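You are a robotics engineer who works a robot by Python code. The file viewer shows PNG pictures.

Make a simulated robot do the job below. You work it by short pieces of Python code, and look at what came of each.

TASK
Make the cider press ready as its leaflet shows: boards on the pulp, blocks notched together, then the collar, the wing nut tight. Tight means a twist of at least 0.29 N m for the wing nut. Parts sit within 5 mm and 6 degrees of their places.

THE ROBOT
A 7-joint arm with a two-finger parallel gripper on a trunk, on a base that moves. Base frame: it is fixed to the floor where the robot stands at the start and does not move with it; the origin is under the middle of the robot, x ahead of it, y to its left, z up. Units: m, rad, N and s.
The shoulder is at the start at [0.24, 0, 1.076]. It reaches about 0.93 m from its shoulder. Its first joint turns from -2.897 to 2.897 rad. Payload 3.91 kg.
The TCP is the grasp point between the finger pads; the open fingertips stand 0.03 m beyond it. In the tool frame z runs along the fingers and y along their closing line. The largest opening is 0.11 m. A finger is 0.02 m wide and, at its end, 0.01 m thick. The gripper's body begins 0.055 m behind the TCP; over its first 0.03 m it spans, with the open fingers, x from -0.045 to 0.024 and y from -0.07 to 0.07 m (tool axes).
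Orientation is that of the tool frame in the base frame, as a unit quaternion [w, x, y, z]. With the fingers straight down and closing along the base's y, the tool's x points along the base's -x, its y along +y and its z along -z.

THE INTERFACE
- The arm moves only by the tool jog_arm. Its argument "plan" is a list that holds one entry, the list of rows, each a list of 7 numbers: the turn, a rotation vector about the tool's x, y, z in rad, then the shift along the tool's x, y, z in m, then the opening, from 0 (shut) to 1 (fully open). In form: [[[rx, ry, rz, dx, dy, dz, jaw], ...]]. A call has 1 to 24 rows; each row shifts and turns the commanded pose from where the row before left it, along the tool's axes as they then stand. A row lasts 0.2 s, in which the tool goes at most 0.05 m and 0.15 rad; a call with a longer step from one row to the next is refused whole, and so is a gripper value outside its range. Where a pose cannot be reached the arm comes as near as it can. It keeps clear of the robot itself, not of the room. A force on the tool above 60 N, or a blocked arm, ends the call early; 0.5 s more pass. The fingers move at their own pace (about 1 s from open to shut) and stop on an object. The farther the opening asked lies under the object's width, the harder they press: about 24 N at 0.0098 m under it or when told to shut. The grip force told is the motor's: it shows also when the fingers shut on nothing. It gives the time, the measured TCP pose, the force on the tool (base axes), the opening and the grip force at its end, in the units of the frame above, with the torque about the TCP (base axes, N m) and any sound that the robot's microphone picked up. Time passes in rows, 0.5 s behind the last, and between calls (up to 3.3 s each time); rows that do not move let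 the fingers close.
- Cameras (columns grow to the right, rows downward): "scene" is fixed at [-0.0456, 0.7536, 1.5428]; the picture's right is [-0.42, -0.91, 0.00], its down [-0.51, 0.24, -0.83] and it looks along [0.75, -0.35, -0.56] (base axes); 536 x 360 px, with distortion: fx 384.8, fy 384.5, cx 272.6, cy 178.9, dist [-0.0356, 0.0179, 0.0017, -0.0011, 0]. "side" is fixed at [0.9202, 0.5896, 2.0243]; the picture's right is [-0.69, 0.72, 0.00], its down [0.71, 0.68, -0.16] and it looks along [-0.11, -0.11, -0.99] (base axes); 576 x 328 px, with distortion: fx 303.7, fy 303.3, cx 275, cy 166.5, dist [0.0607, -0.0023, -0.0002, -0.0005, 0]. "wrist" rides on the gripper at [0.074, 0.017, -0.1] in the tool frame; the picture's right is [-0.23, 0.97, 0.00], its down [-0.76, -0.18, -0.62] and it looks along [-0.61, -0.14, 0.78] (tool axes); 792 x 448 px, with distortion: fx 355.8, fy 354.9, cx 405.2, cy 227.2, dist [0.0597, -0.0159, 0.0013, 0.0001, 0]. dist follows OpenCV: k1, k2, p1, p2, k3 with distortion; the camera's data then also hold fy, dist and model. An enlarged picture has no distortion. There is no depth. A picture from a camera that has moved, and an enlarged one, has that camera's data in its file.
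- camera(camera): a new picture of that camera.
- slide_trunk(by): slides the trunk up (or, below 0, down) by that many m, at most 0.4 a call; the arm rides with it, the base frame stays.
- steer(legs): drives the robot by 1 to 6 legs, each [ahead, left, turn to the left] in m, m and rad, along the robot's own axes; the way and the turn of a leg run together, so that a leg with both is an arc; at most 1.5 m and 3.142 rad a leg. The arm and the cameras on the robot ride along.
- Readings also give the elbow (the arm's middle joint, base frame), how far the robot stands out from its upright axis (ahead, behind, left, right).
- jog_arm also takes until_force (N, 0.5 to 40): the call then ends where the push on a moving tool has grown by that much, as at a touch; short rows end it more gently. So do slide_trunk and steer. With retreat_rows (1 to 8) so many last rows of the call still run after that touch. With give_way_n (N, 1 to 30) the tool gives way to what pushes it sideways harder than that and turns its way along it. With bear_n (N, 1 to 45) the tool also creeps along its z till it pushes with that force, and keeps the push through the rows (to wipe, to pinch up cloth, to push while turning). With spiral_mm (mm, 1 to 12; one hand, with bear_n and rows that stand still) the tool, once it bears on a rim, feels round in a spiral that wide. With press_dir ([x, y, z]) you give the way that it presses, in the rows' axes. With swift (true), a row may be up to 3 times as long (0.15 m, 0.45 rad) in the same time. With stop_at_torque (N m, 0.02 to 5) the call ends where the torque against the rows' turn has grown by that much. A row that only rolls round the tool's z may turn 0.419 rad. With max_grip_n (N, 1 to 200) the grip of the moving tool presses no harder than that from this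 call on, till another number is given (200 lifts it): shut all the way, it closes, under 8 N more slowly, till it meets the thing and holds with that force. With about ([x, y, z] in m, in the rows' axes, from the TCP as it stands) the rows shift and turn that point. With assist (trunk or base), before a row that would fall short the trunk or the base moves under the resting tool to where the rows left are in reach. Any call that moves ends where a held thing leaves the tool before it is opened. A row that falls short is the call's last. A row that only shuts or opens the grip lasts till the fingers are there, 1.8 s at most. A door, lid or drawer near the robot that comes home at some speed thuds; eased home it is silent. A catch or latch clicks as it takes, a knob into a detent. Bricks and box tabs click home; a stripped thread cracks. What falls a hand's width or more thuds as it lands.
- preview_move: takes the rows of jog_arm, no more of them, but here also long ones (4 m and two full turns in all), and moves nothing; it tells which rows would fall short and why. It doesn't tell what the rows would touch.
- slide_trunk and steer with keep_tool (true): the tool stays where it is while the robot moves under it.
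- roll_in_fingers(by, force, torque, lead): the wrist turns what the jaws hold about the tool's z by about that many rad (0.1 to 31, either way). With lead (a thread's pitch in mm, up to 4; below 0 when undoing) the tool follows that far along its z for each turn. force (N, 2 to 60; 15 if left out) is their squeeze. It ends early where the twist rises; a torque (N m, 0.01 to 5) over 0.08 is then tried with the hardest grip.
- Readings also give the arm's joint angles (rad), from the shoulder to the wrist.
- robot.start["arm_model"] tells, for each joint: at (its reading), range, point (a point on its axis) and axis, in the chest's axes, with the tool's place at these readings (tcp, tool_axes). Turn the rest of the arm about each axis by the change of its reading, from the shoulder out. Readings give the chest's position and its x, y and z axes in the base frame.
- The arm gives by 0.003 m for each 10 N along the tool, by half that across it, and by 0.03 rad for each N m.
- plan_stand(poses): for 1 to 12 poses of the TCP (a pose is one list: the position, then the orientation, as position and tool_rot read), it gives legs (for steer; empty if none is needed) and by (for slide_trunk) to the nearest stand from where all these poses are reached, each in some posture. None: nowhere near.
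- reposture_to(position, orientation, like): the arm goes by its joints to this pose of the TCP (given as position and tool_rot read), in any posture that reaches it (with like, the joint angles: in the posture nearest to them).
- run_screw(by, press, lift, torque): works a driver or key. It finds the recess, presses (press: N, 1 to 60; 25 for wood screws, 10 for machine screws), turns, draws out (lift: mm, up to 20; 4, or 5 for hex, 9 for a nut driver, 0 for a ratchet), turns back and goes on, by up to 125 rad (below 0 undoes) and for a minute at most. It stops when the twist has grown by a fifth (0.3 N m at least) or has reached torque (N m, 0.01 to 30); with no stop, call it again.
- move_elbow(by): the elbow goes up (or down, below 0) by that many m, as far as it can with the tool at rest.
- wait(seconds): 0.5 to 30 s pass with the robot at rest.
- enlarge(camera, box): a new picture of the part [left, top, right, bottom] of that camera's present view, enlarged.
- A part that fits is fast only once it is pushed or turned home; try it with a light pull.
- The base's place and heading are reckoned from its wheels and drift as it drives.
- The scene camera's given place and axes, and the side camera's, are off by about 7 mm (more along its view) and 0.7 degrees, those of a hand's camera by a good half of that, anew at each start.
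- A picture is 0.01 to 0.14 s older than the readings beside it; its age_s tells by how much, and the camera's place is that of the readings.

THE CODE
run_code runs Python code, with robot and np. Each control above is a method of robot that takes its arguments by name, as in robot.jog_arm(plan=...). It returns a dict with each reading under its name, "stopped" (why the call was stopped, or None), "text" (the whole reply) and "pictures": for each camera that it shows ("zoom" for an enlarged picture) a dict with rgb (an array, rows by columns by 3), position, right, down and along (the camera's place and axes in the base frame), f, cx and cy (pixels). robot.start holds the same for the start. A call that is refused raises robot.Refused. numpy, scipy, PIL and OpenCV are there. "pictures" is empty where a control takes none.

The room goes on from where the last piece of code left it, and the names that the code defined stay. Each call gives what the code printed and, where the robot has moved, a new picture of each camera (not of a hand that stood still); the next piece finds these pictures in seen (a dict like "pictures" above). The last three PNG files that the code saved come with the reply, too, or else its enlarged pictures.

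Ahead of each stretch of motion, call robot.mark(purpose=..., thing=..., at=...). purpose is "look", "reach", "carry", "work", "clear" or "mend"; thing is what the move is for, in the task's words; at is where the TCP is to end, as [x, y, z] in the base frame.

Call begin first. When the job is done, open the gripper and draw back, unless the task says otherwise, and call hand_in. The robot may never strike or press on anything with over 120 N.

Request:
begin()

```text
The code runs in /workdir/runs/start0.
time_s: 0.0
position: [0.5364, -0.0749, 1.1252]
tool_rot: [0.0, 0.0, 1.0, 0.0]
contact_force: [-0.6, 0.5, -0.3]
ft_torque: [-0.04, 0.01, -0.01]
grip_width: 0.1101
finger_force: 0.1
joint angles: [1.33, 1.74, -0.873, 2.175, -0.986, 2.011, -2.101]
elbow: [0.3498, -0.3328, 1.1591]
trunk travel left (down, up): [-0.591, 0.091]
robot x, y, heading: [0.002, 0.0012, 0.006]
stands out: [0.586, 0.34, 0.34, 0.402]
chest position: [0.14, 0.0, 1.0765]
chest axes: [[1.0, 0.0, 0.0], [0.0, 1.0, 0.0], [0.0, 0.0, 1.0]]
at 0 s; pictures: scene, wrist, side
```

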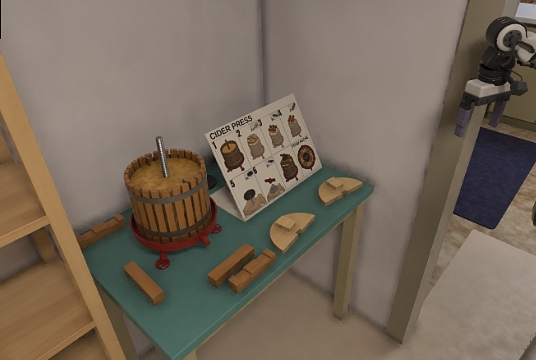

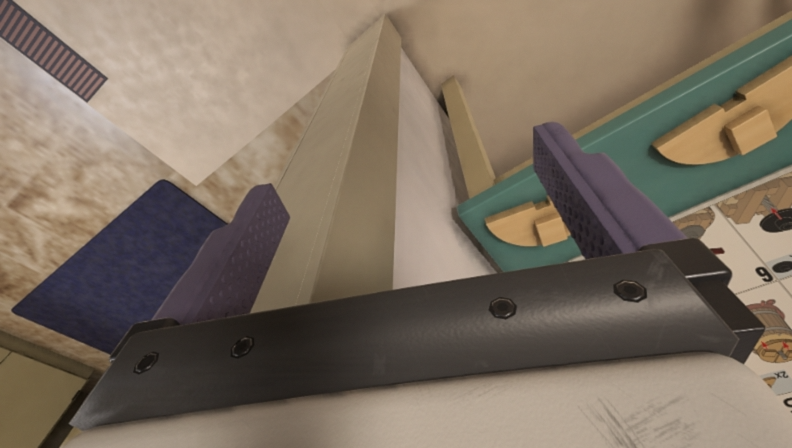

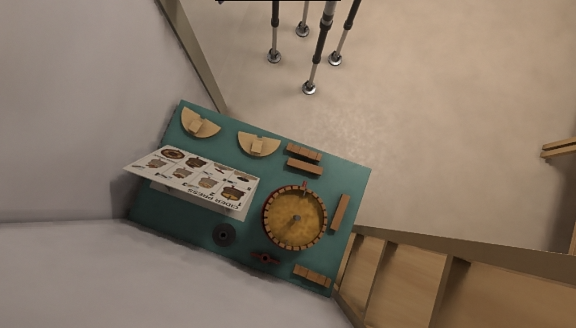

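```python
from PIL import Image
def save(p,name):
    Image.fromarray(p['rgb']).save(name)
r=robot.enlarge(camera='scene',box=[195,85,335,225]); z=r['pictures']['zoom']; print(z['rgb'].shape,{k:v for k,v in z.items() if k!='rgb'}); save(z,'a.png')
r=robot.enlarge(camera='side',box=[110,85,390,310]); save(r['pictures']['zoom'],'b.png')
r=robot.enlarge(camera='scene',box=[60,120,380,330]); save(r['pictures']['zoom'],'c.png')
print(robot.start.keys()); print(robot.start['arm_model'])
```

```text
(357, 536, 3) {'position': array([-0.0456,  0.7536,  1.5428]), 'right': array([-0.4239, -0.9057,  0.    ]), 'down': array([-0.5103,  0.2389, -0.8262]), 'along': array([ 0.7483, -0.3503, -0.5634]), 'f': 978.0, 'cx': 287.1, 'cy': 239.9, 'age_s': 0.067}
dict_keys(['stopped', 'text', 'time_s', 'position', 'tool_rot', 'contact_force', 'ft_torque', 'grip_width', 'finger_force', 'joint angles', 'elbow', 'trunk travel left (down, up)', 'robot x, y, heading', 'stands out', 'chest position', 'chest axes', 'pictures', 'arm_model'])
{'at': [1.32924, 1.74097, -0.87301, 2.17451, -0.98698, 2.00992, -2.10068], 'range': [[-2.86234, 2.86234], [-1.15192, 2.16421], [-2.56563, 2.56563], [0.03491, 2.56563], [-2.86234, 2.86234], [-2.00713, 2.00713], [-3.00197, 3.00197]], 'point': [[0.1, 0.0, 0.1], [0.1, 0.0, 0.0], [0.1255, -0.1034, 0.0183], [0.2102, -0.3343, 0.0833], [0.2841, -0.2663, 0.1499], [0.396, -0.0751, 0.2539], [0.396, -0.0751, 0.1839]], 'axis': [[0.0, 0.0, -1.0], [-0.971, -0.2392, 0.0], [0.2357, -0.957, 0.1693], [-0.6549, -0.0277, 0.7552], [0.4572, 0.7811, 0.4252], [-0.863, 0.5051, 0.0001], [-0.0001, 0.0, -1.0]], 'slides': [False, False, False, False, False, False, False], 'tcp': [0.396, -0.0751, 0.0489], 'tool_axes': [[-1.0, -0.0003, 0.0001], [-0.0003, 1.0, 0.0], [-0.0001, 0.0, -1.0]]}
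at 0 s; pictures: a.png, b.png, c.png
```

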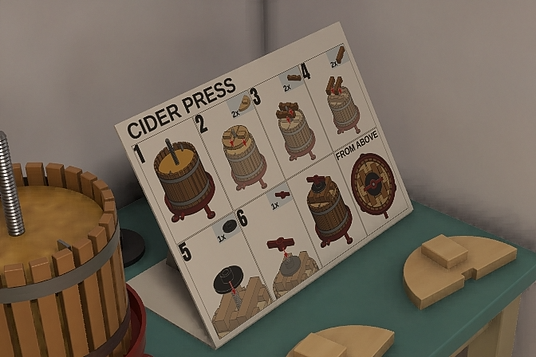

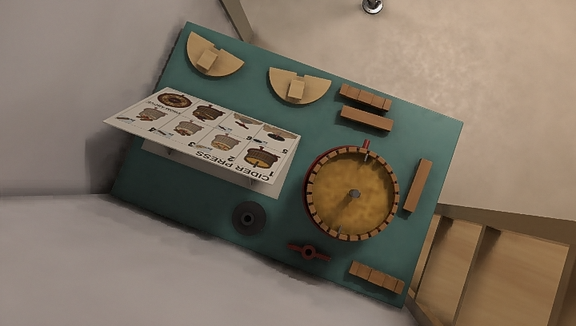

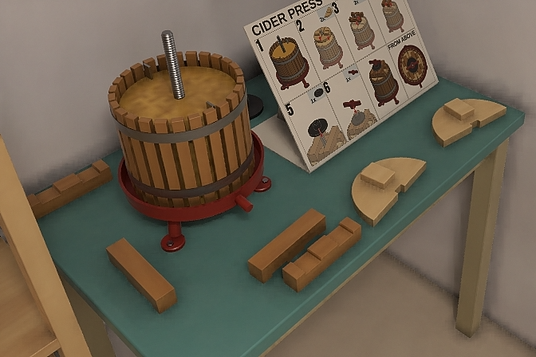

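```python
def zoom(cam,box,name=None,up=2):
    z=robot.enlarge(camera=cam,box=box)['pictures']['zoom']
    if name:
        im=Image.fromarray(z['rgb']); im=im.resize((im.width*up,im.height*up),Image.LANCZOS); im.save(name)
    return z
zoom('scene',[210,115,280,175],'a.png')
zoom('scene',[255,95,325,160],'b.png')
zoom('scene',[260,135,335,195],'c.png')
```

```text
at 0 s; pictures: a.png, b.png, c.png
```

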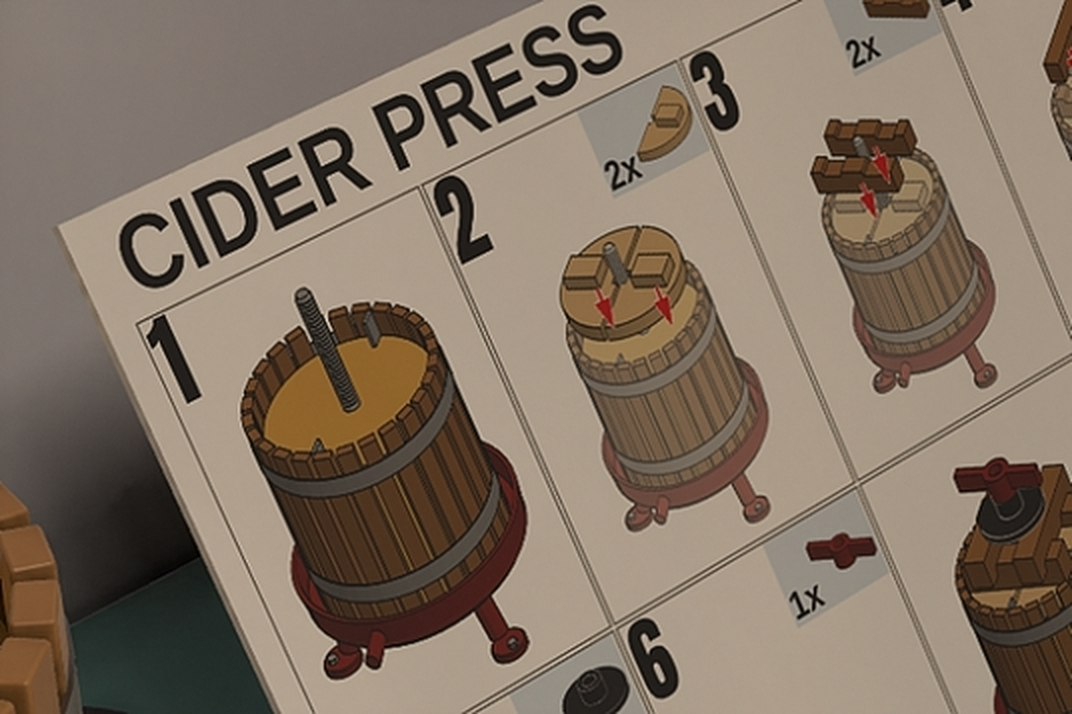

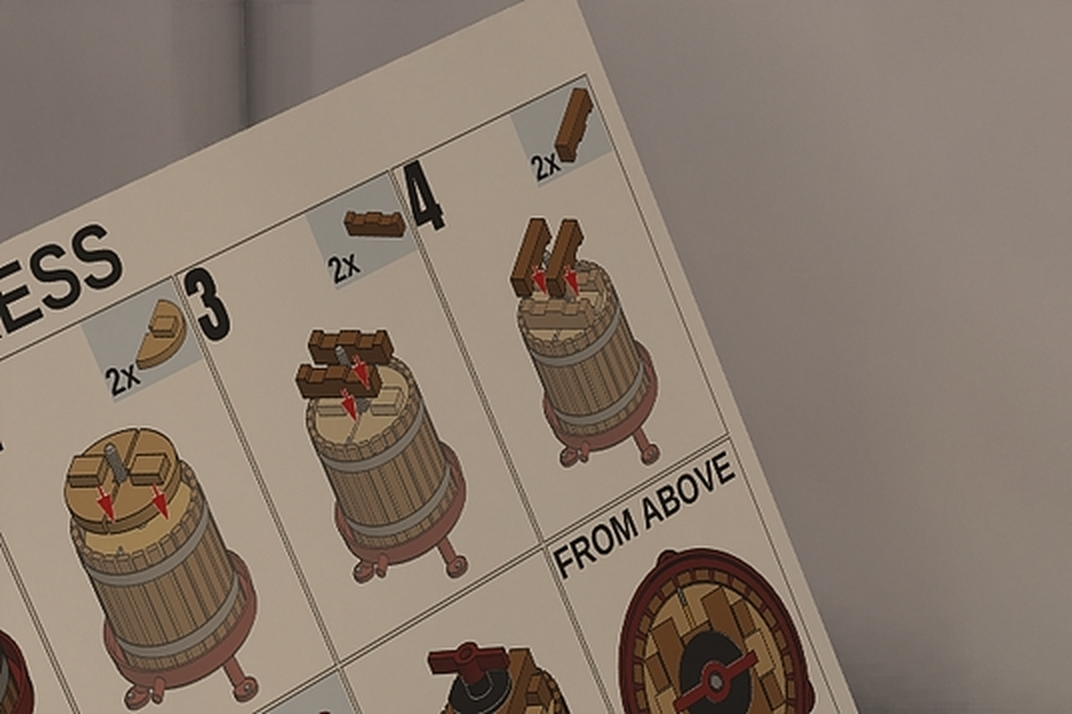

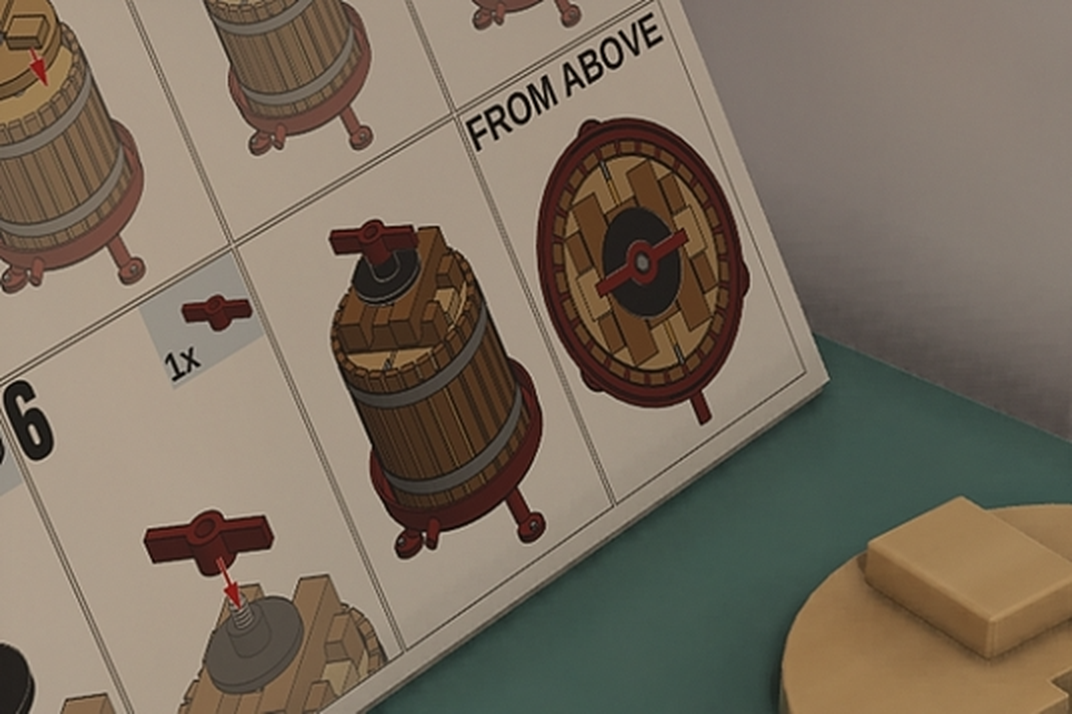

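```python
zoom('scene',[220,165,290,225],'a.png')
zoom('scene',[288,138,324,172],'b.png')
zoom('scene',[262,115,310,152],'c.png')
```

```text
at 0 s; pictures: a.png, b.png, c.png
```

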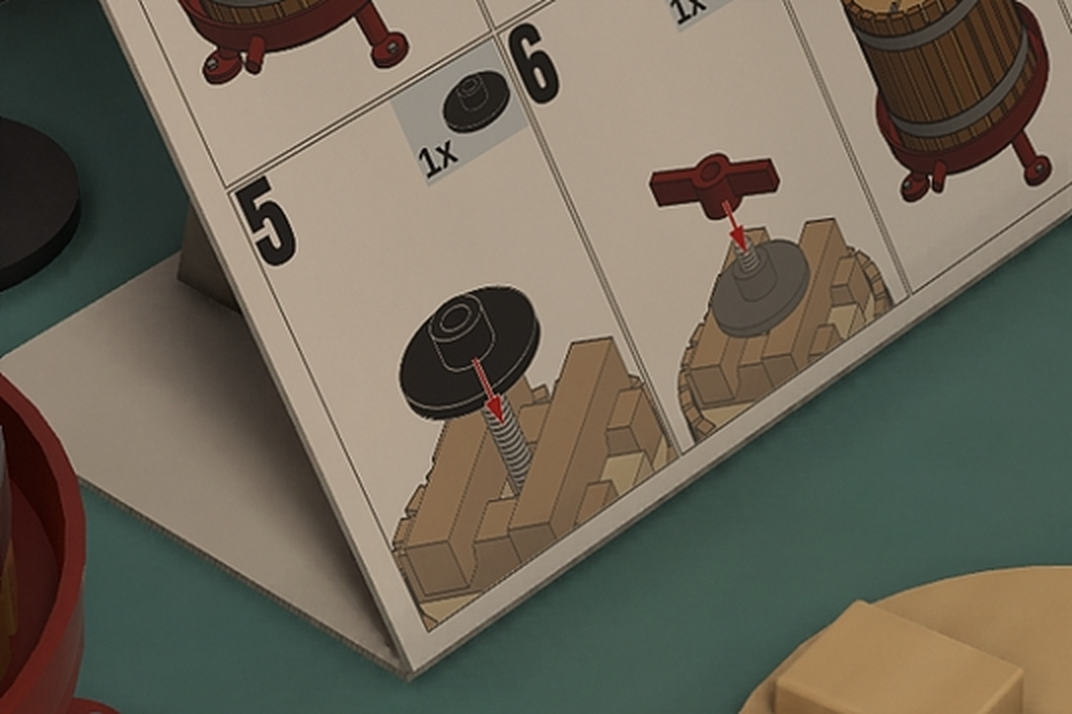

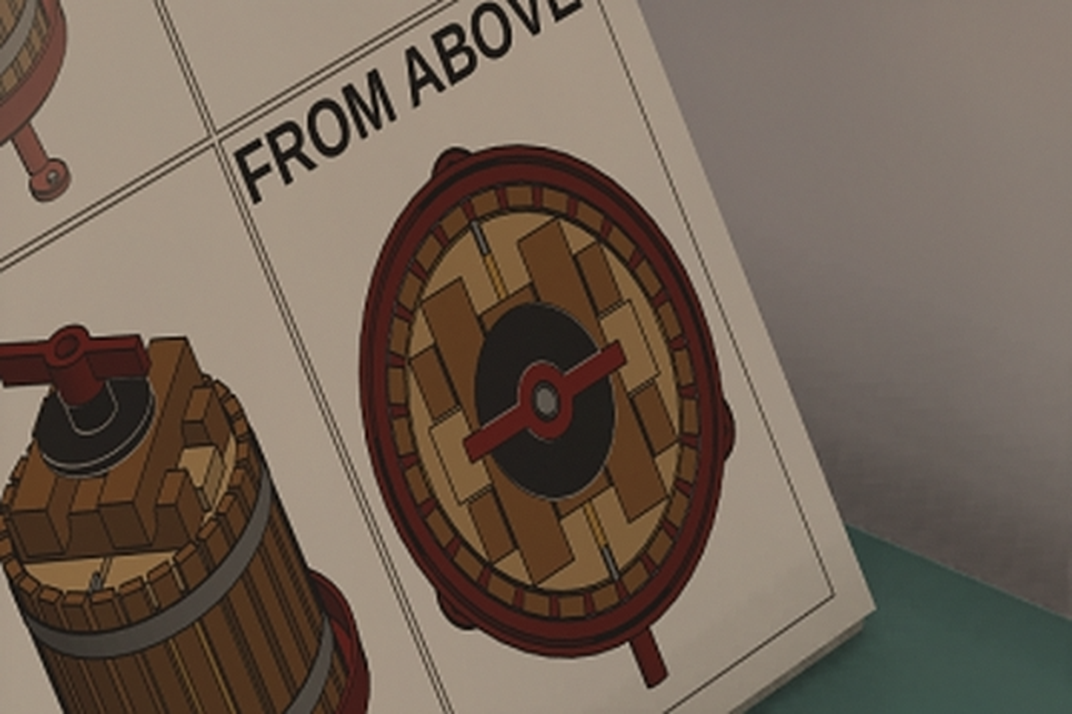

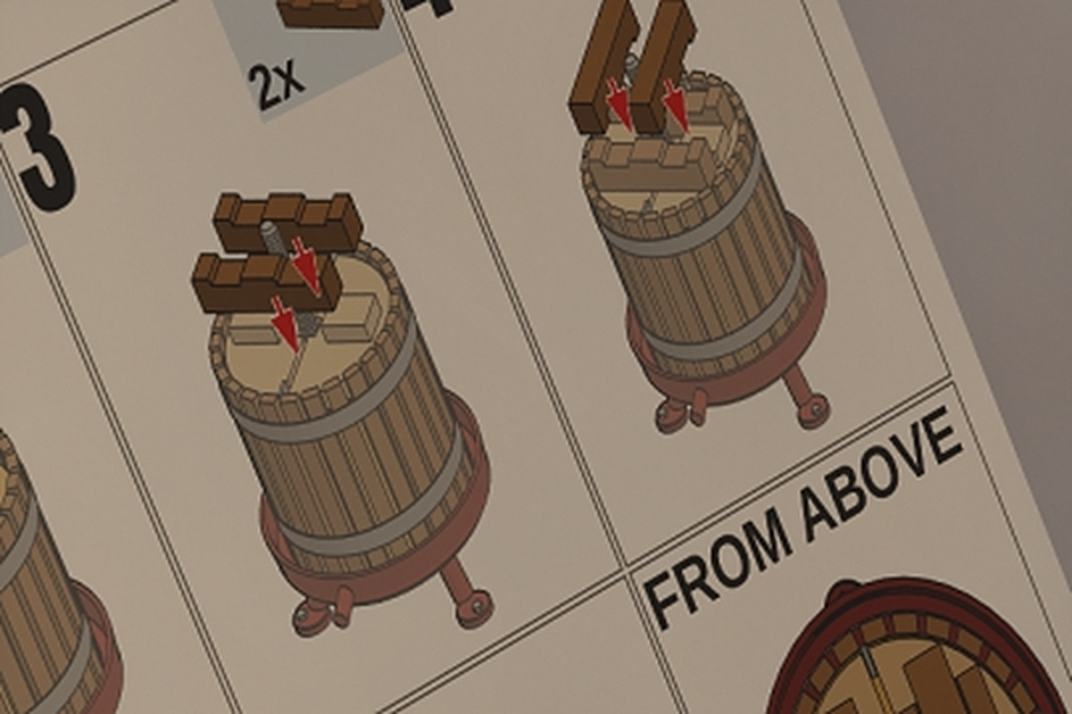

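```python
Z={}
Z['s_press']=zoom('side',[250,178,346,256],'a.png')
Z['s_boards']=zoom('side',[175,100,290,165],'b.png')
Z['s_back']=zoom('side',[205,215,340,295],'c.png')
```

```text
at 0 s; pictures: a.png, b.png, c.png
```

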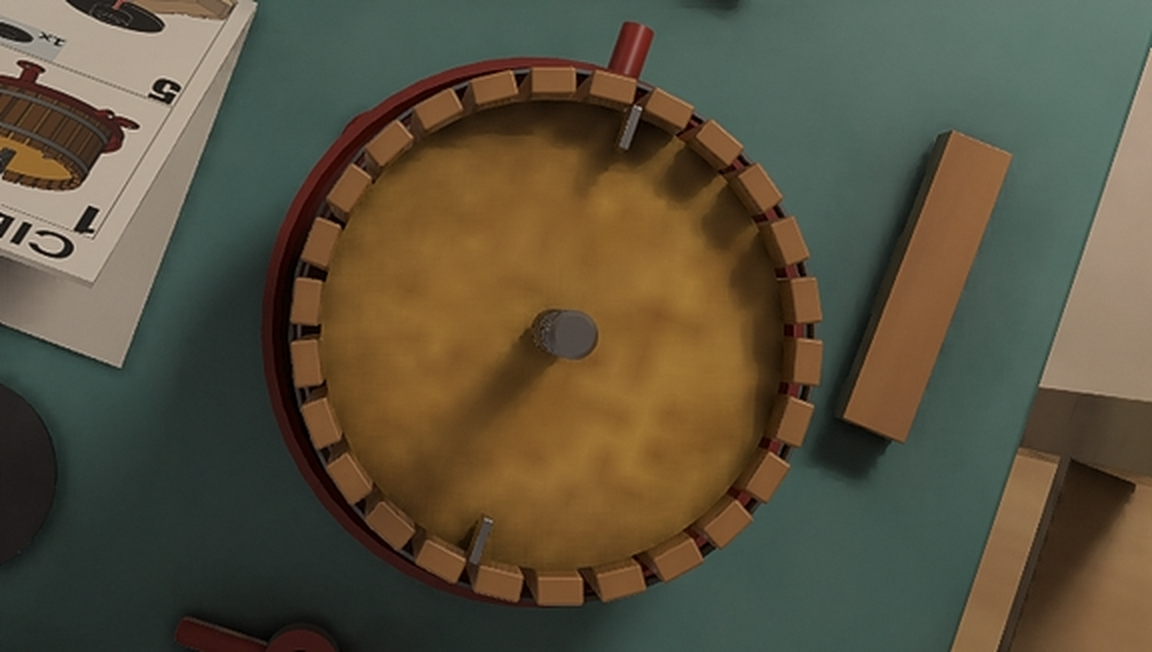

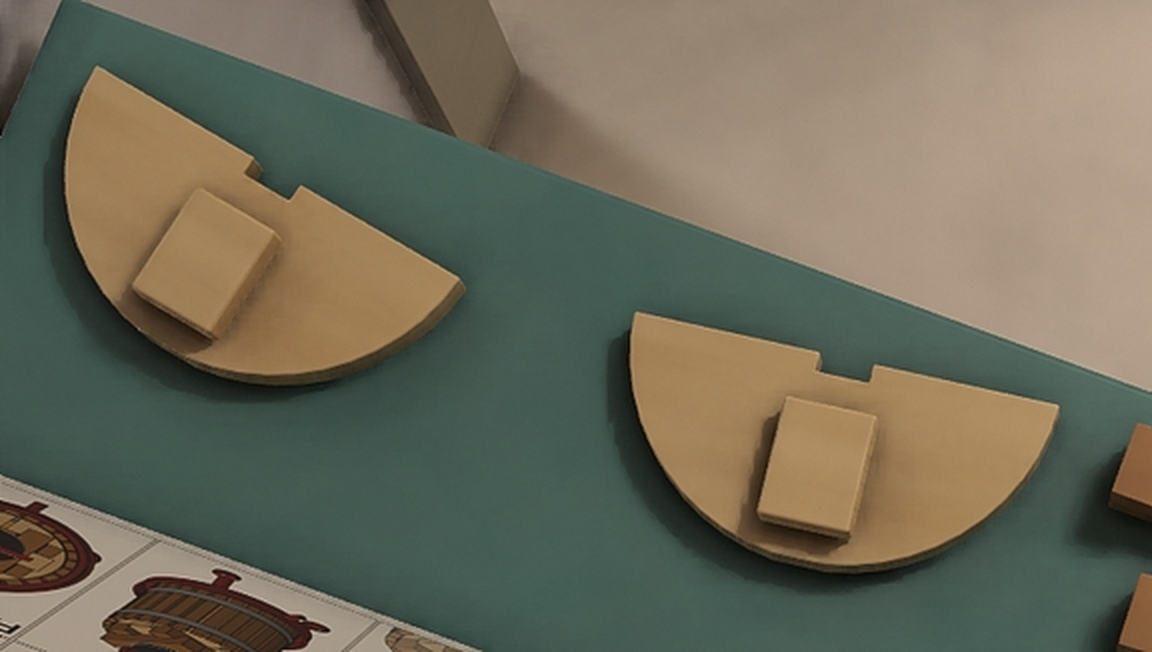

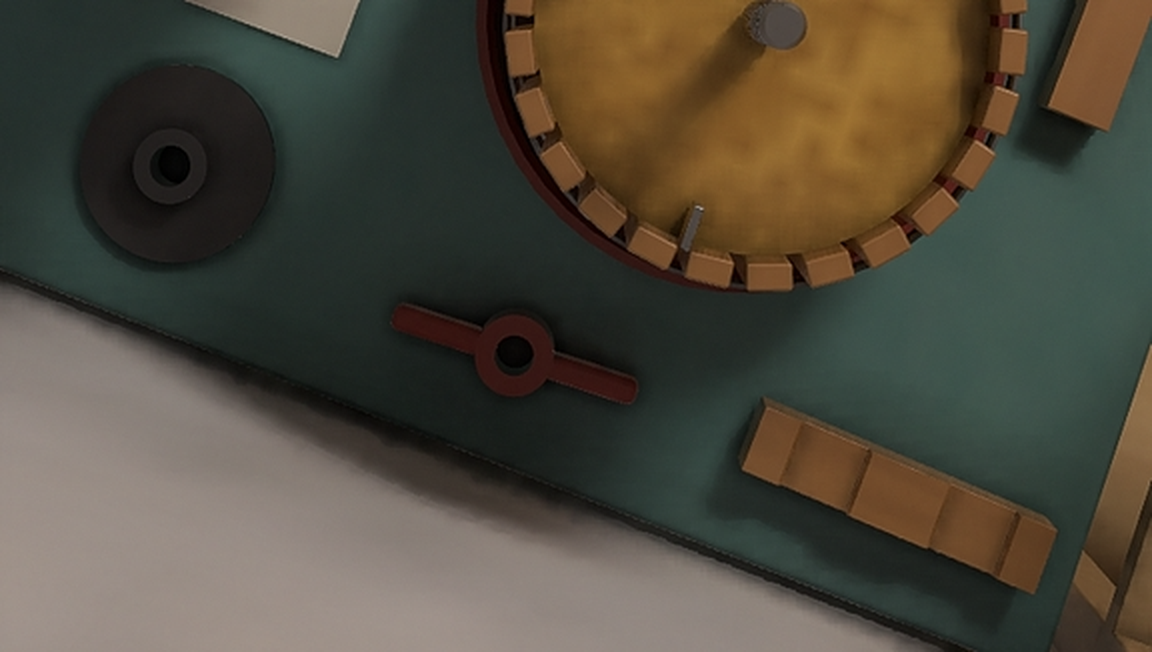

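```python
Z['s_blocks']=zoom('side',[265,130,361,185],'a.png')
Z['c_press']=zoom('scene',[115,130,220,215],'b.png')
Z['c_blocks']=zoom('scene',[195,235,290,298],'c.png')
```

```text
at 0 s; pictures: a.png, b.png, c.png
```

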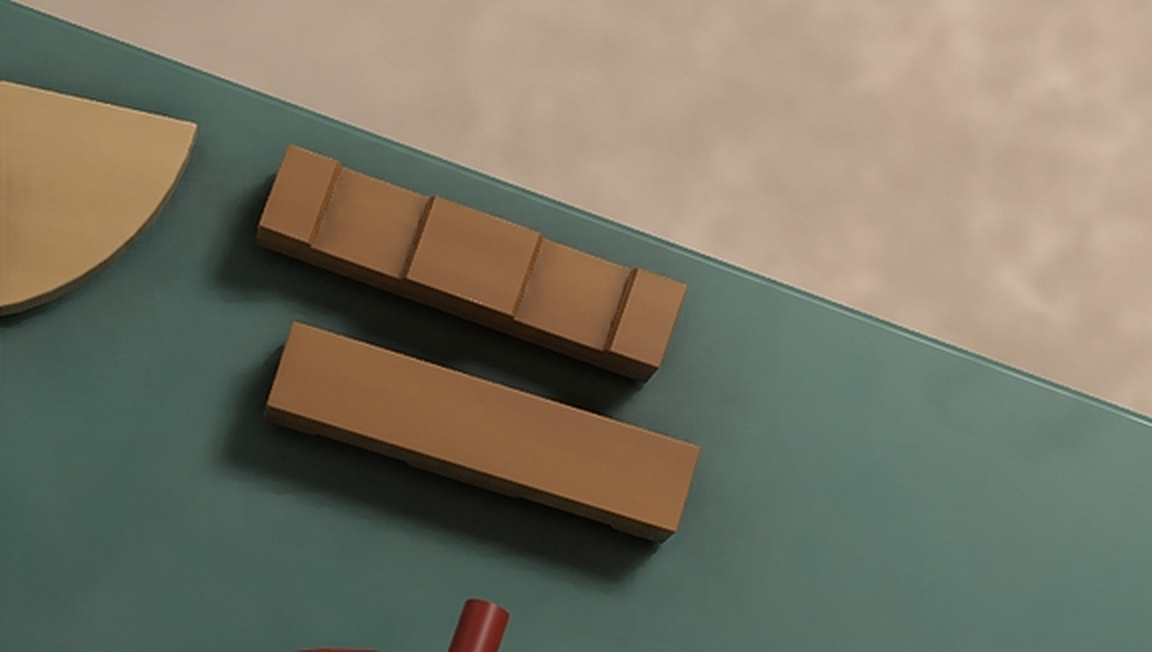

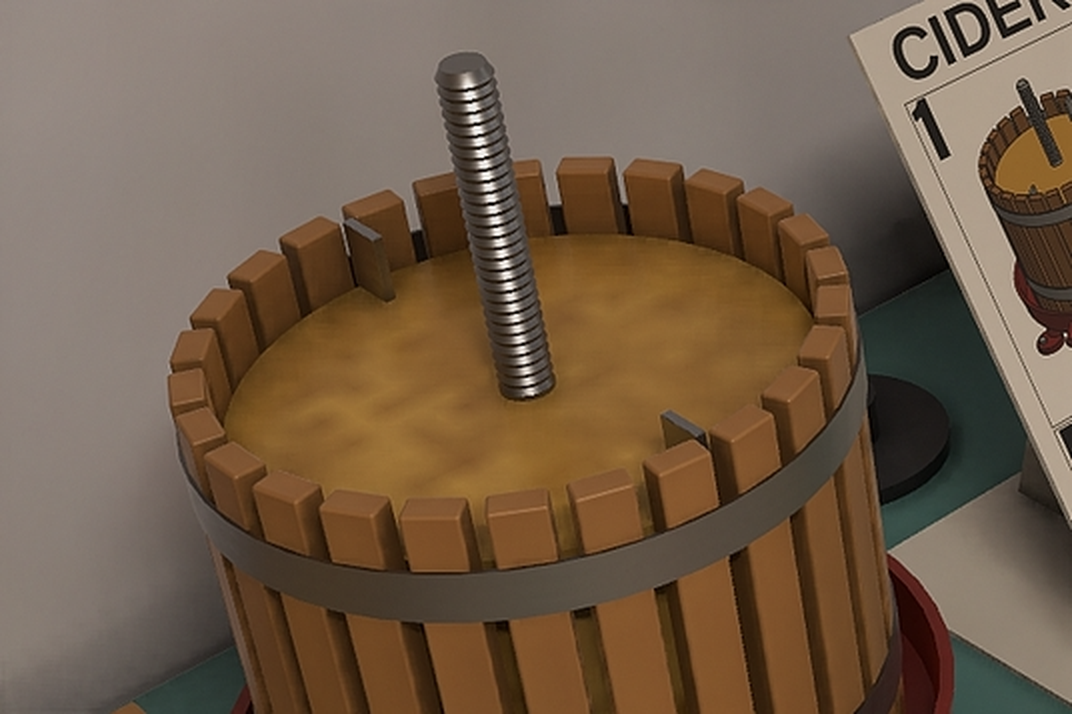

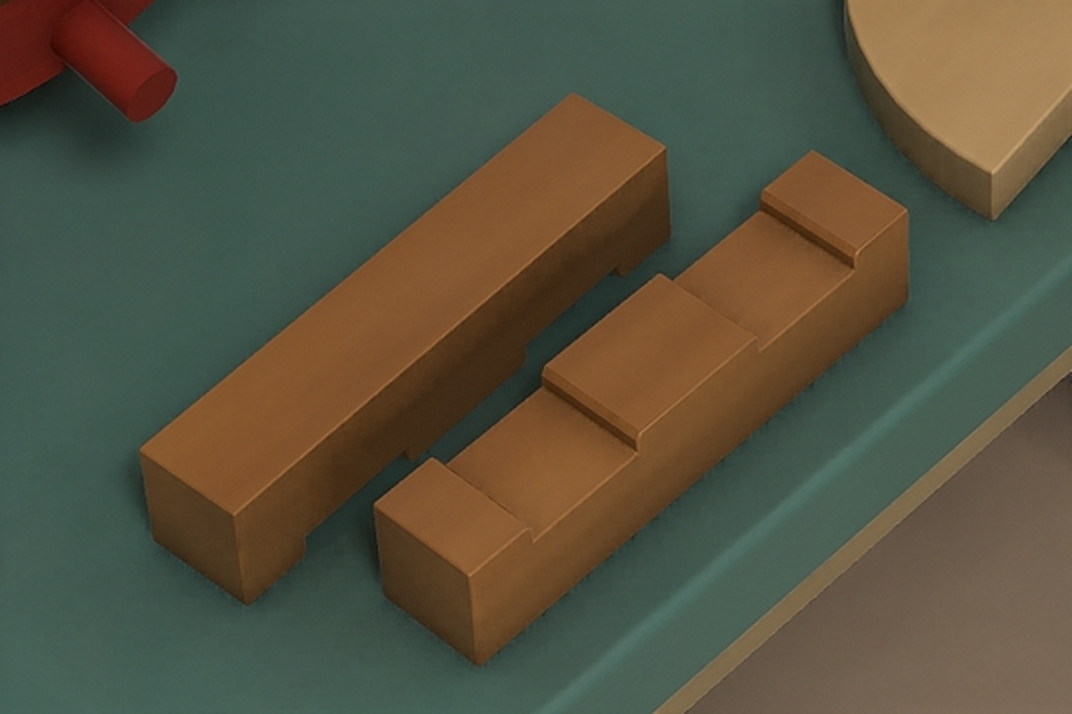

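```python
Z['c_boards']=zoom('scene',[262,170,382,260],'a.png')
Z['c_bl2']=zoom('scene',[100,245,200,310],'b.png')
Z['c_bl3']=zoom('scene',[60,200,150,260],'c.png')
```

```text
at 0 s; pictures: a.png, b.png, c.png
```

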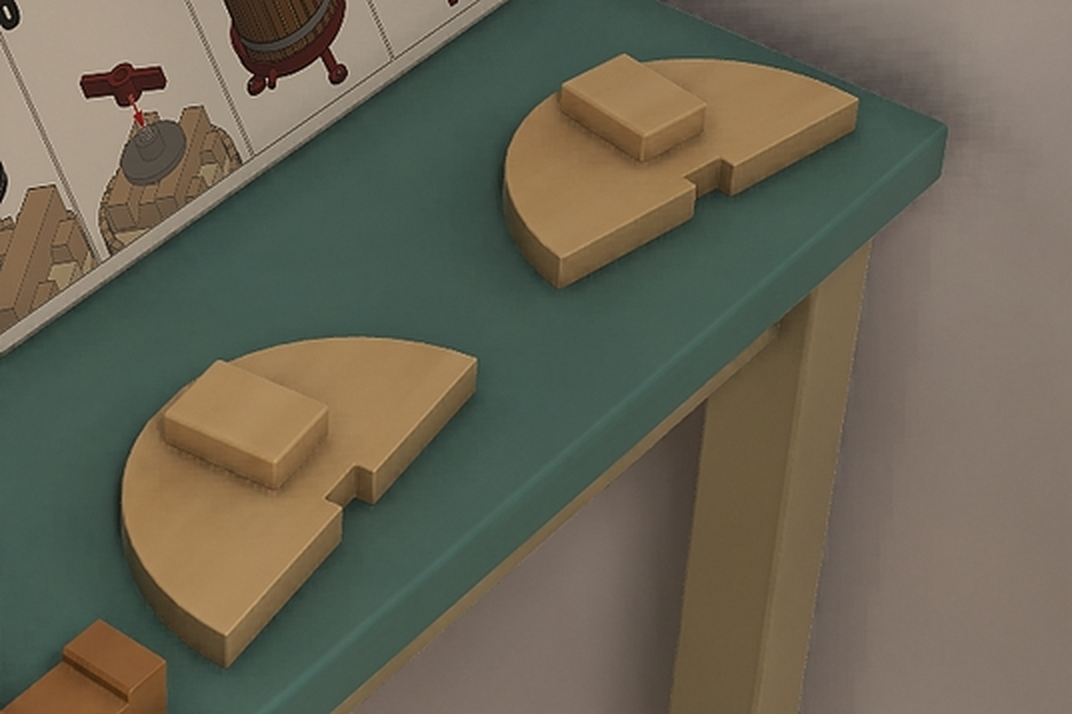

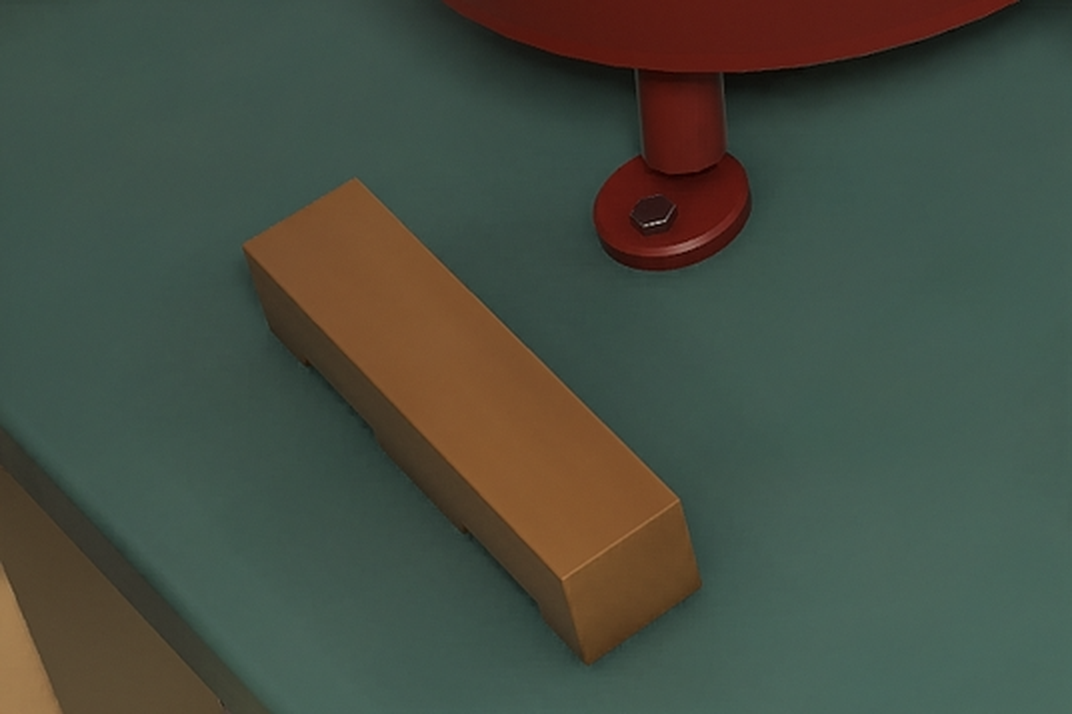

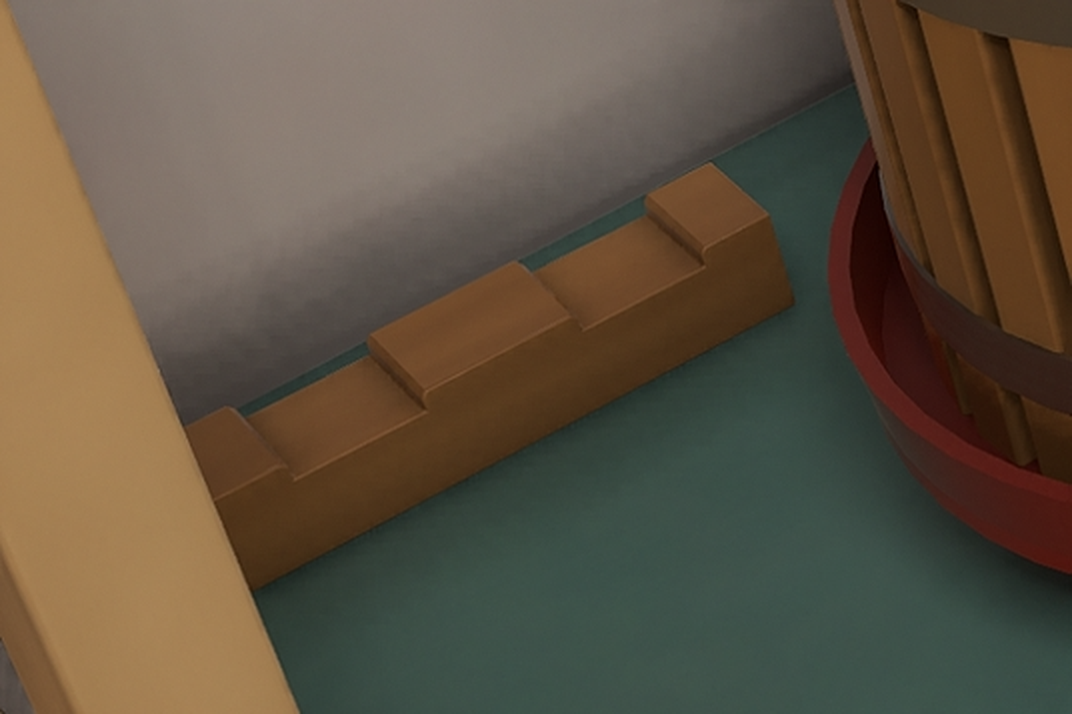

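```python
from scipy.spatial.transform import Rotation as Rot
from scipy.optimize import least_squares
import cv2
np.set_printoptions(precision=4,suppress=True,linewidth=150)
for k,z in Z.items(): print(k,z['rgb'].shape,{a:b for a,b in z.items() if a!='rgb'})
for k,z in robot.start['pictures'].items(): print(k,{a:b for a,b in z.items() if a!='rgb'})
def ray(z,u,v,up=2):
    u=(u+0.5)/up-0.5; v=(v+0.5)/up-0.5
    x=(u-z['cx'])/z['f']; y=(v-z['cy'])/z.get('fy',z['f'])
    if 'dist' in z:
        K=np.array([[z['f'],0,z['cx']],[0,z.get('fy',z['f']),z['cy']],[0,0,1]])
        x,y=cv2.undistortPoints(np.array([[[u,v]]],float),K,np.array(z['dist'],float))[0,0]
    d=x*np.array(z['right'])+y*np.array(z['down'])+np.array(z['along'])
    return np.array(z['position'],float),d/np.linalg.norm(d)
def tri(rays):
    A=np.zeros((3,3));b=np.zeros(3)
    for o,d in rays:
        M=np.eye(3)-np.outer(d,d);A+=M;b+=M@o
    p=np.linalg.solve(A,b)
    return p,[np.linalg.norm((np.eye(3)-np.outer(d,d))@(p-o)) for o,d in rays]
C={
'B1_c1':[('s_boards',97,66),('c_boards',858,98)],
'B1_c2':[('s_boards',459,279),('c_boards',559,259)],
'B1_h1':[('s_boards',201,188),('c_boards',706,103)],
'B1_h2':[('s_boards',276,232),('c_boards',643,135)],
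'B1_h3':[('s_boards',214,334),('c_boards',561,87)],
'B1_h4':[('s_boards',133,287),('c_boards',626,54)],
'B2_c1':[('s_boards',636,312),('c_boards',477,358)],
'B2_c2':[('s_boards',1058,405),('c_boards',225,636)],
'B2_h1':[('s_boards',786,396),('c_boards',328,405)],
'B2_h2':[('s_boards',876,415),('c_boards',274,460)],
'B2_h3':[('s_boards',849,533),('c_boards',163,414)],
'B2_h4':[('s_boards',758,513),('c_boards',219,360)],
'L1_a':[('s_blocks',290,145),('c_blocks',908,209)],
'L1_b':[('s_blocks',686,285),('c_blocks',471,574)],
'L1_c':[('s_blocks',657,367),('c_blocks',375,504)],
'L1_d':[('s_blocks',260,226),('c_blocks',812,151)],
'U1_a':[('s_blocks',294,322),('c_blocks',666,147)],
'U1_b':[('s_blocks',700,447),('c_blocks',236,514)],
'U1_c':[('s_blocks',675,531),('c_blocks',140,450)],
'U1_d':[('s_blocks',268,405),('c_blocks',573,93)],
'U2_a':[('s_press',951,131),('c_bl2',679,498)],
'U2_b':[('s_press',1012,154),('c_bl2',563,579)],
'U2_c':[('s_press',904,441),('c_bl2',244,247)],
'U2_d':[('s_press',843,418),('c_bl2',356,178)],
'L2_a':[('s_back',765,403),('c_bl3',769,214)],
'L2_d':[('s_back',742,469),('c_bl3',711,163)],
'rod':[('s_press',574,334),('c_press',463,62)],
'rib1':[('s_press',625,148),('c_press',666,413)],
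'rib2':[('s_press',488,520),('c_press',378,237)],
}
for k,v in C.items():
    p,e=tri([ray(Z[a],u,w) for a,u,w in v]); print(k,p,np.round(e[0]*1000,1))
```

```text
s_press (326, 576, 3) {'position': array([0.9202, 0.5896, 2.0243]), 'right': array([-0.6927,  0.7212,  0.    ]), 'down': array([ 0.7124,  0.6842, -0.1564]), 'along': array([-0.1128, -0.1083, -0.9877]), 'f': 1275.8, 'cx': 191.7, 'cy': -48.2, 'age_s': 0.04}
s_boards (326, 576, 3) {'position': array([0.9202, 0.5896, 2.0243]), 'right': array([-0.6927,  0.7212,  0.    ]), 'down': array([ 0.7124,  0.6842, -0.1564]), 'along': array([-0.1128, -0.1083, -0.9877]), 'f': 1527.8, 'cx': 500.1, 'cy': 334.0, 'age_s': 0.04}
s_back (326, 576, 3) {'position': array([0.9202, 0.5896, 2.0243]), 'right': array([-0.6927,  0.7212,  0.    ]), 'down': array([ 0.7124,  0.6842, -0.1564]), 'along': array([-0.1128, -0.1083, -0.9877]), 'f': 1253.8, 'cx': 298.0, 'cy': -199.5, 'age_s': 0.04}
s_blocks (326, 576, 3) {'position': array([0.9202, 0.5896, 2.0243]), 'right': array([-0.6927,  0.7212,  0.    ]), 'down': array([ 0.7124,  0.6842, -0.1564]), 'along': array([-0.1128, -0.1083, -0.9877]), 'f': 1801.3, 'cx': 63.7, 'cy': 216.5, 'age_s': 0.04}
c_press (357, 536, 3) {'position': array([-0.0456,  0.7536,  1.5428]), 'right': array([-0.4239, -0.9057,  0.    ]), 'down': array([-0.5103,  0.2389, -0.8262]), 'along': array([ 0.7483, -0.3503, -0.5634]), 'f': 1607.8, 'cx': 708.7, 'cy': 205.9, 'age_s': 0.067}
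c_blocks (357, 536, 3) {'position': array([-0.0456,  0.7536,  1.5428]), 'right': array([-0.4239, -0.9057,  0.    ]), 'down': array([-0.5103,  0.2389, -0.8262]), 'along': array([ 0.7483, -0.3503, -0.5634]), 'f': 2165.7, 'cx': 437.7, 'cy': -315.5, 'age_s': 0.067}
c_boards (357, 536, 3) {'position': array([-0.0456,  0.7536,  1.5428]), 'right': array([-0.4239, -0.9057,  0.    ]), 'down': array([-0.5103,  0.2389, -0.8262]), 'along': array([ 0.7483, -0.3503, -0.5634]), 'f': 1521.4, 'cx': 71.7, 'cy': 35.4, 'age_s': 0.067}
c_bl2 (357, 536, 3) {'position': array([-0.0456,  0.7536,  1.5428]), 'right': array([-0.4239, -0.9057,  0.    ]), 'down': array([-0.5103,  0.2389, -0.8262]), 'along': array([ 0.7483, -0.3503, -0.5634]), 'f': 2040.5, 'cx': 921.3, 'cy': -346.7, 'age_s': 0.067}
c_bl3 (357, 536, 3) {'position': array([-0.0456,  0.7536,  1.5428]), 'right': array([-0.4239, -0.9057,  0.    ]), 'down': array([-0.5103,  0.2389, -0.8262]), 'along': array([ 0.7483, -0.3503, -0.5634]), 'f': 2257.4, 'cx': 1256.9, 'cy': -122.8, 'age_s': 0.067}
scene {'position': array([-0.0456,  0.7536,  1.5428]), 'right': array([-0.4239, -0.9057,  0.    ]), 'down': array([-0.5103,  0.2389, -0.8262]), 'along': array([ 0.7483, -0.3503, -0.5634]), 'f': 384.8, 'cx': 272.6, 'cy': 178.9, 'fy': 384.5, 'dist': array([-0.0356,  0.0179,  0.0017, -0.0011,  0.    ]), 'model': 'radial', 'age_s': 0.067}
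wrist {'position': array([ 0.4627, -0.0579,  1.2243]), 'right': array([ 0.2285,  0.9735, -0.0021]), 'down': array([ 0.7623, -0.1776,  0.6223]), 'along': array([ 0.6055, -0.1439, -0.7827]), 'f': 355.8, 'cx': 405.2, 'cy': 227.2, 'fy': 354.9, 'dist': array([ 0.0597, -0.0159,  0.0013,  0.0001,  0.    ]), 'model': 'radial', 'age_s': 0.042}
side {'position': array([0.9202, 0.5896, 2.0243]), 'right': array([-0.6927,  0.7212,  0.    ]), 'down': array([ 0.7124,  0.6842, -0.1564]), 'along': array([-0.1128, -0.1083, -0.9877]), 'f': 303.7, 'cx': 275.0, 'cy': 166.5, 'fy': 303.3, 'dist': array([ 0.0607, -0.0023, -0.0002, -0.0005,  0.    ]), 'model': 'radial', 'age_s': 0.04}
B1_c1 [ 0.854  -0.0246  0.7457] 4.1
B1_c2 [0.8123 0.1588 0.7429] 2.6
B1_h1 [0.8617 0.055  0.7617] 4.0
B1_h2 [0.8532 0.0929 0.7613] 3.3
B1_h3 [0.9027 0.1051 0.7596] 3.8
B1_h4 [0.9122 0.065  0.7601] 4.2
B2_c1 [0.7696 0.2244 0.7433] 2.9
B2_c2 [0.6731 0.3857 0.7409] 1.4
B2_h1 [0.7536 0.3016 0.7588] 2.1
B2_h2 [0.7333 0.3355 0.7594] 1.7
B2_h3 [0.7775 0.3622 0.7577] 2.1
B2_h4 [0.7979 0.3281 0.7577] 2.5
L1_a [0.658  0.4176 0.7553] 2.1
L1_b [0.597  0.5565 0.754 ] 1.0
L1_c [0.6262 0.5693 0.7536] 0.9
L1_d [0.6872 0.4305 0.7549] 1.8
U1_a [0.7043 0.4636 0.7549] 1.7
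U1_b [0.637  0.5999 0.7538] 1.1
U1_c [0.6655 0.6141 0.7534] 0.8
U1_d [0.7327 0.4777 0.7549] 1.7
U2_a [0.6619 0.7323 0.7527] 0.5
U2_b [0.6495 0.7619 0.7529] 0.4
U2_c [0.7904 0.8167 0.7522] 0.6
U2_d [0.8029 0.7874 0.7524] 1.0
L2_a [1.0039 0.7836 0.7531] 0.6
L2_d [1.0341 0.796  0.7526] 1.4
rod [0.8786 0.6467 1.0722] 0.1
rib1 [0.805  0.6153 0.9771] 0.7
rib2 [0.9517 0.6772 0.9768] 0.5
at 0 s; pictures: none, as the robot has not moved
```

```python
Z['s_robot']=zoom('side',[140,0,420,160],'a.png')
Z['s_all']=zoom('side',[0,0,576,328],'b.png')
Z['c_all']=zoom('scene',[0,0,536,360],'c.png')
```

```text
at 0 s; pictures: a.png, b.png, c.png
```

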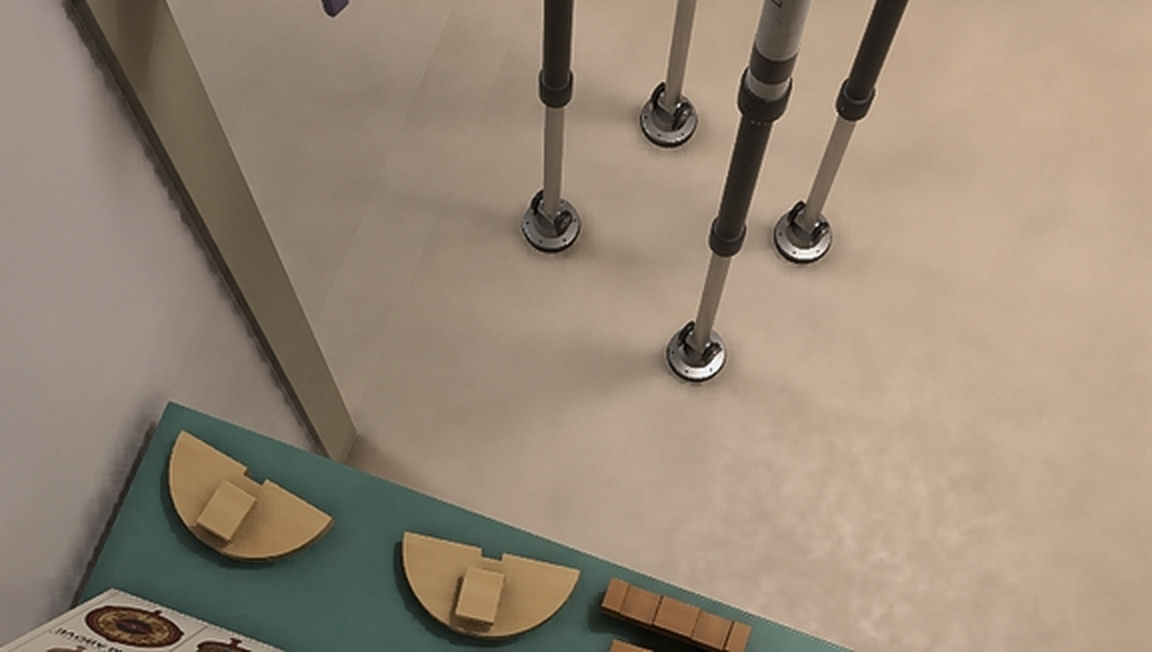

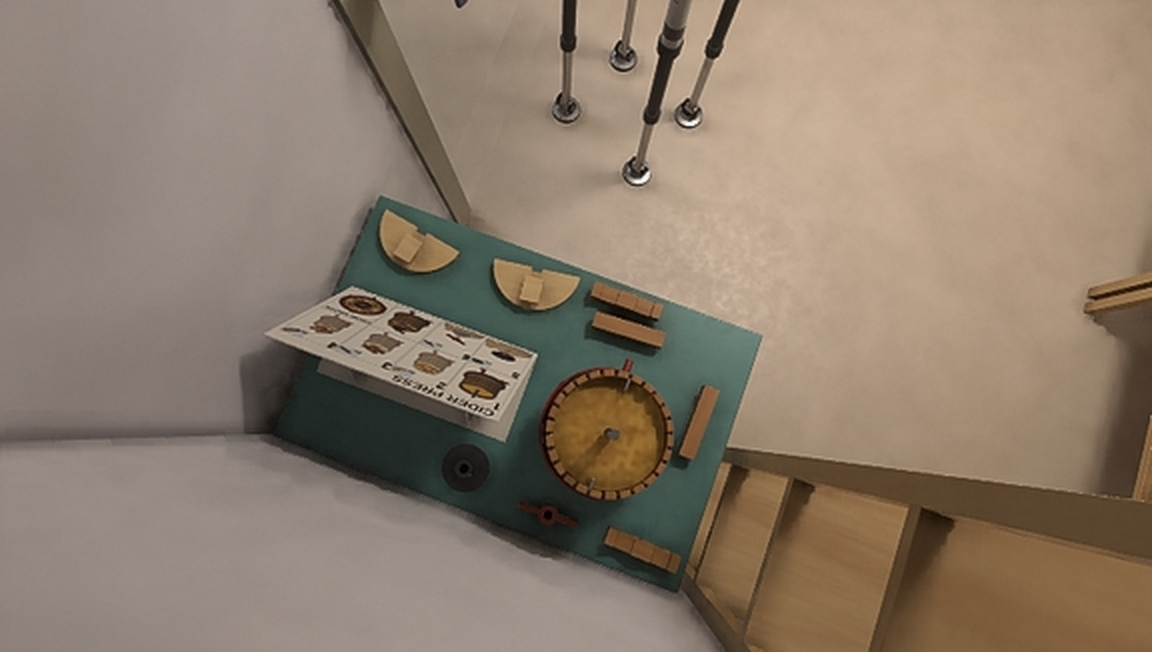

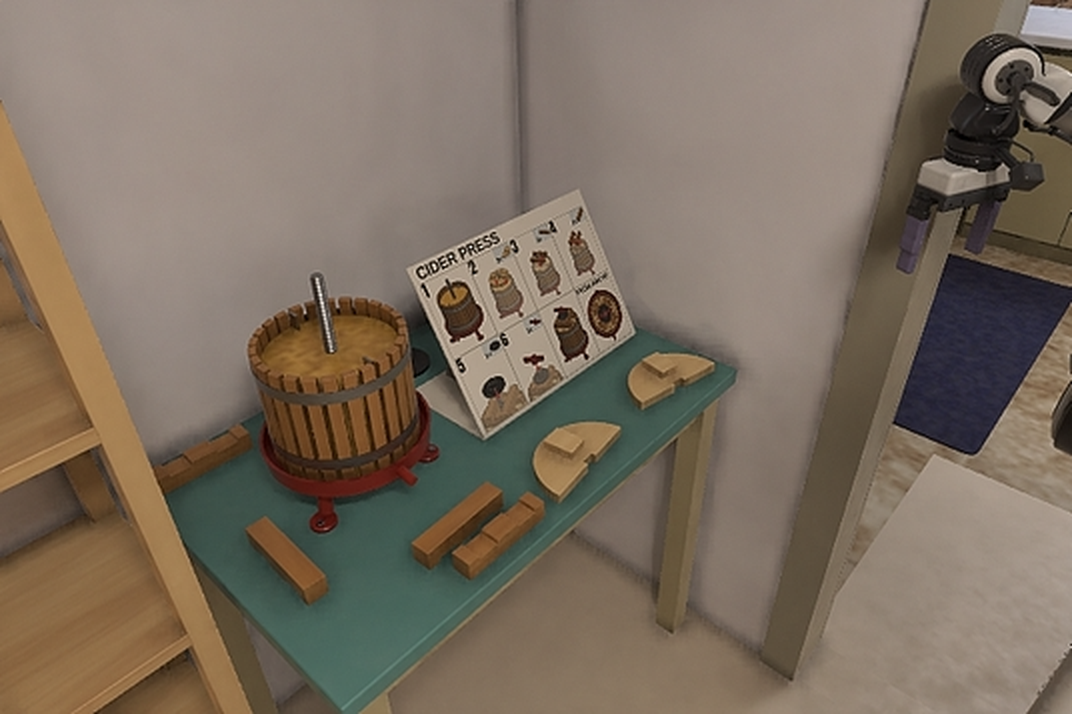

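```python
Z['c_hand0']=zoom('scene',[436,80,526,140],'a.png')
Z['w0_a']=zoom('wrist',[440,170,600,280],'b.png',up=1)
Z['w0_b']=zoom('wrist',[620,50,792,180],'c.png',up=1)
print({a:b for a,b in Z['w0_a'].items() if a!='rgb'})
```

```text
{'position': array([ 0.4627, -0.0579,  1.2243]), 'right': array([ 0.2285,  0.9735, -0.0021]), 'down': array([ 0.7623, -0.1776,  0.6223]), 'along': array([ 0.6055, -0.1439, -0.7827]), 'f': 1446.0, 'cx': -64.2, 'cy': 232.5, 'age_s': 0.042}
at 0 s; pictures: a.png, b.png, c.png
```

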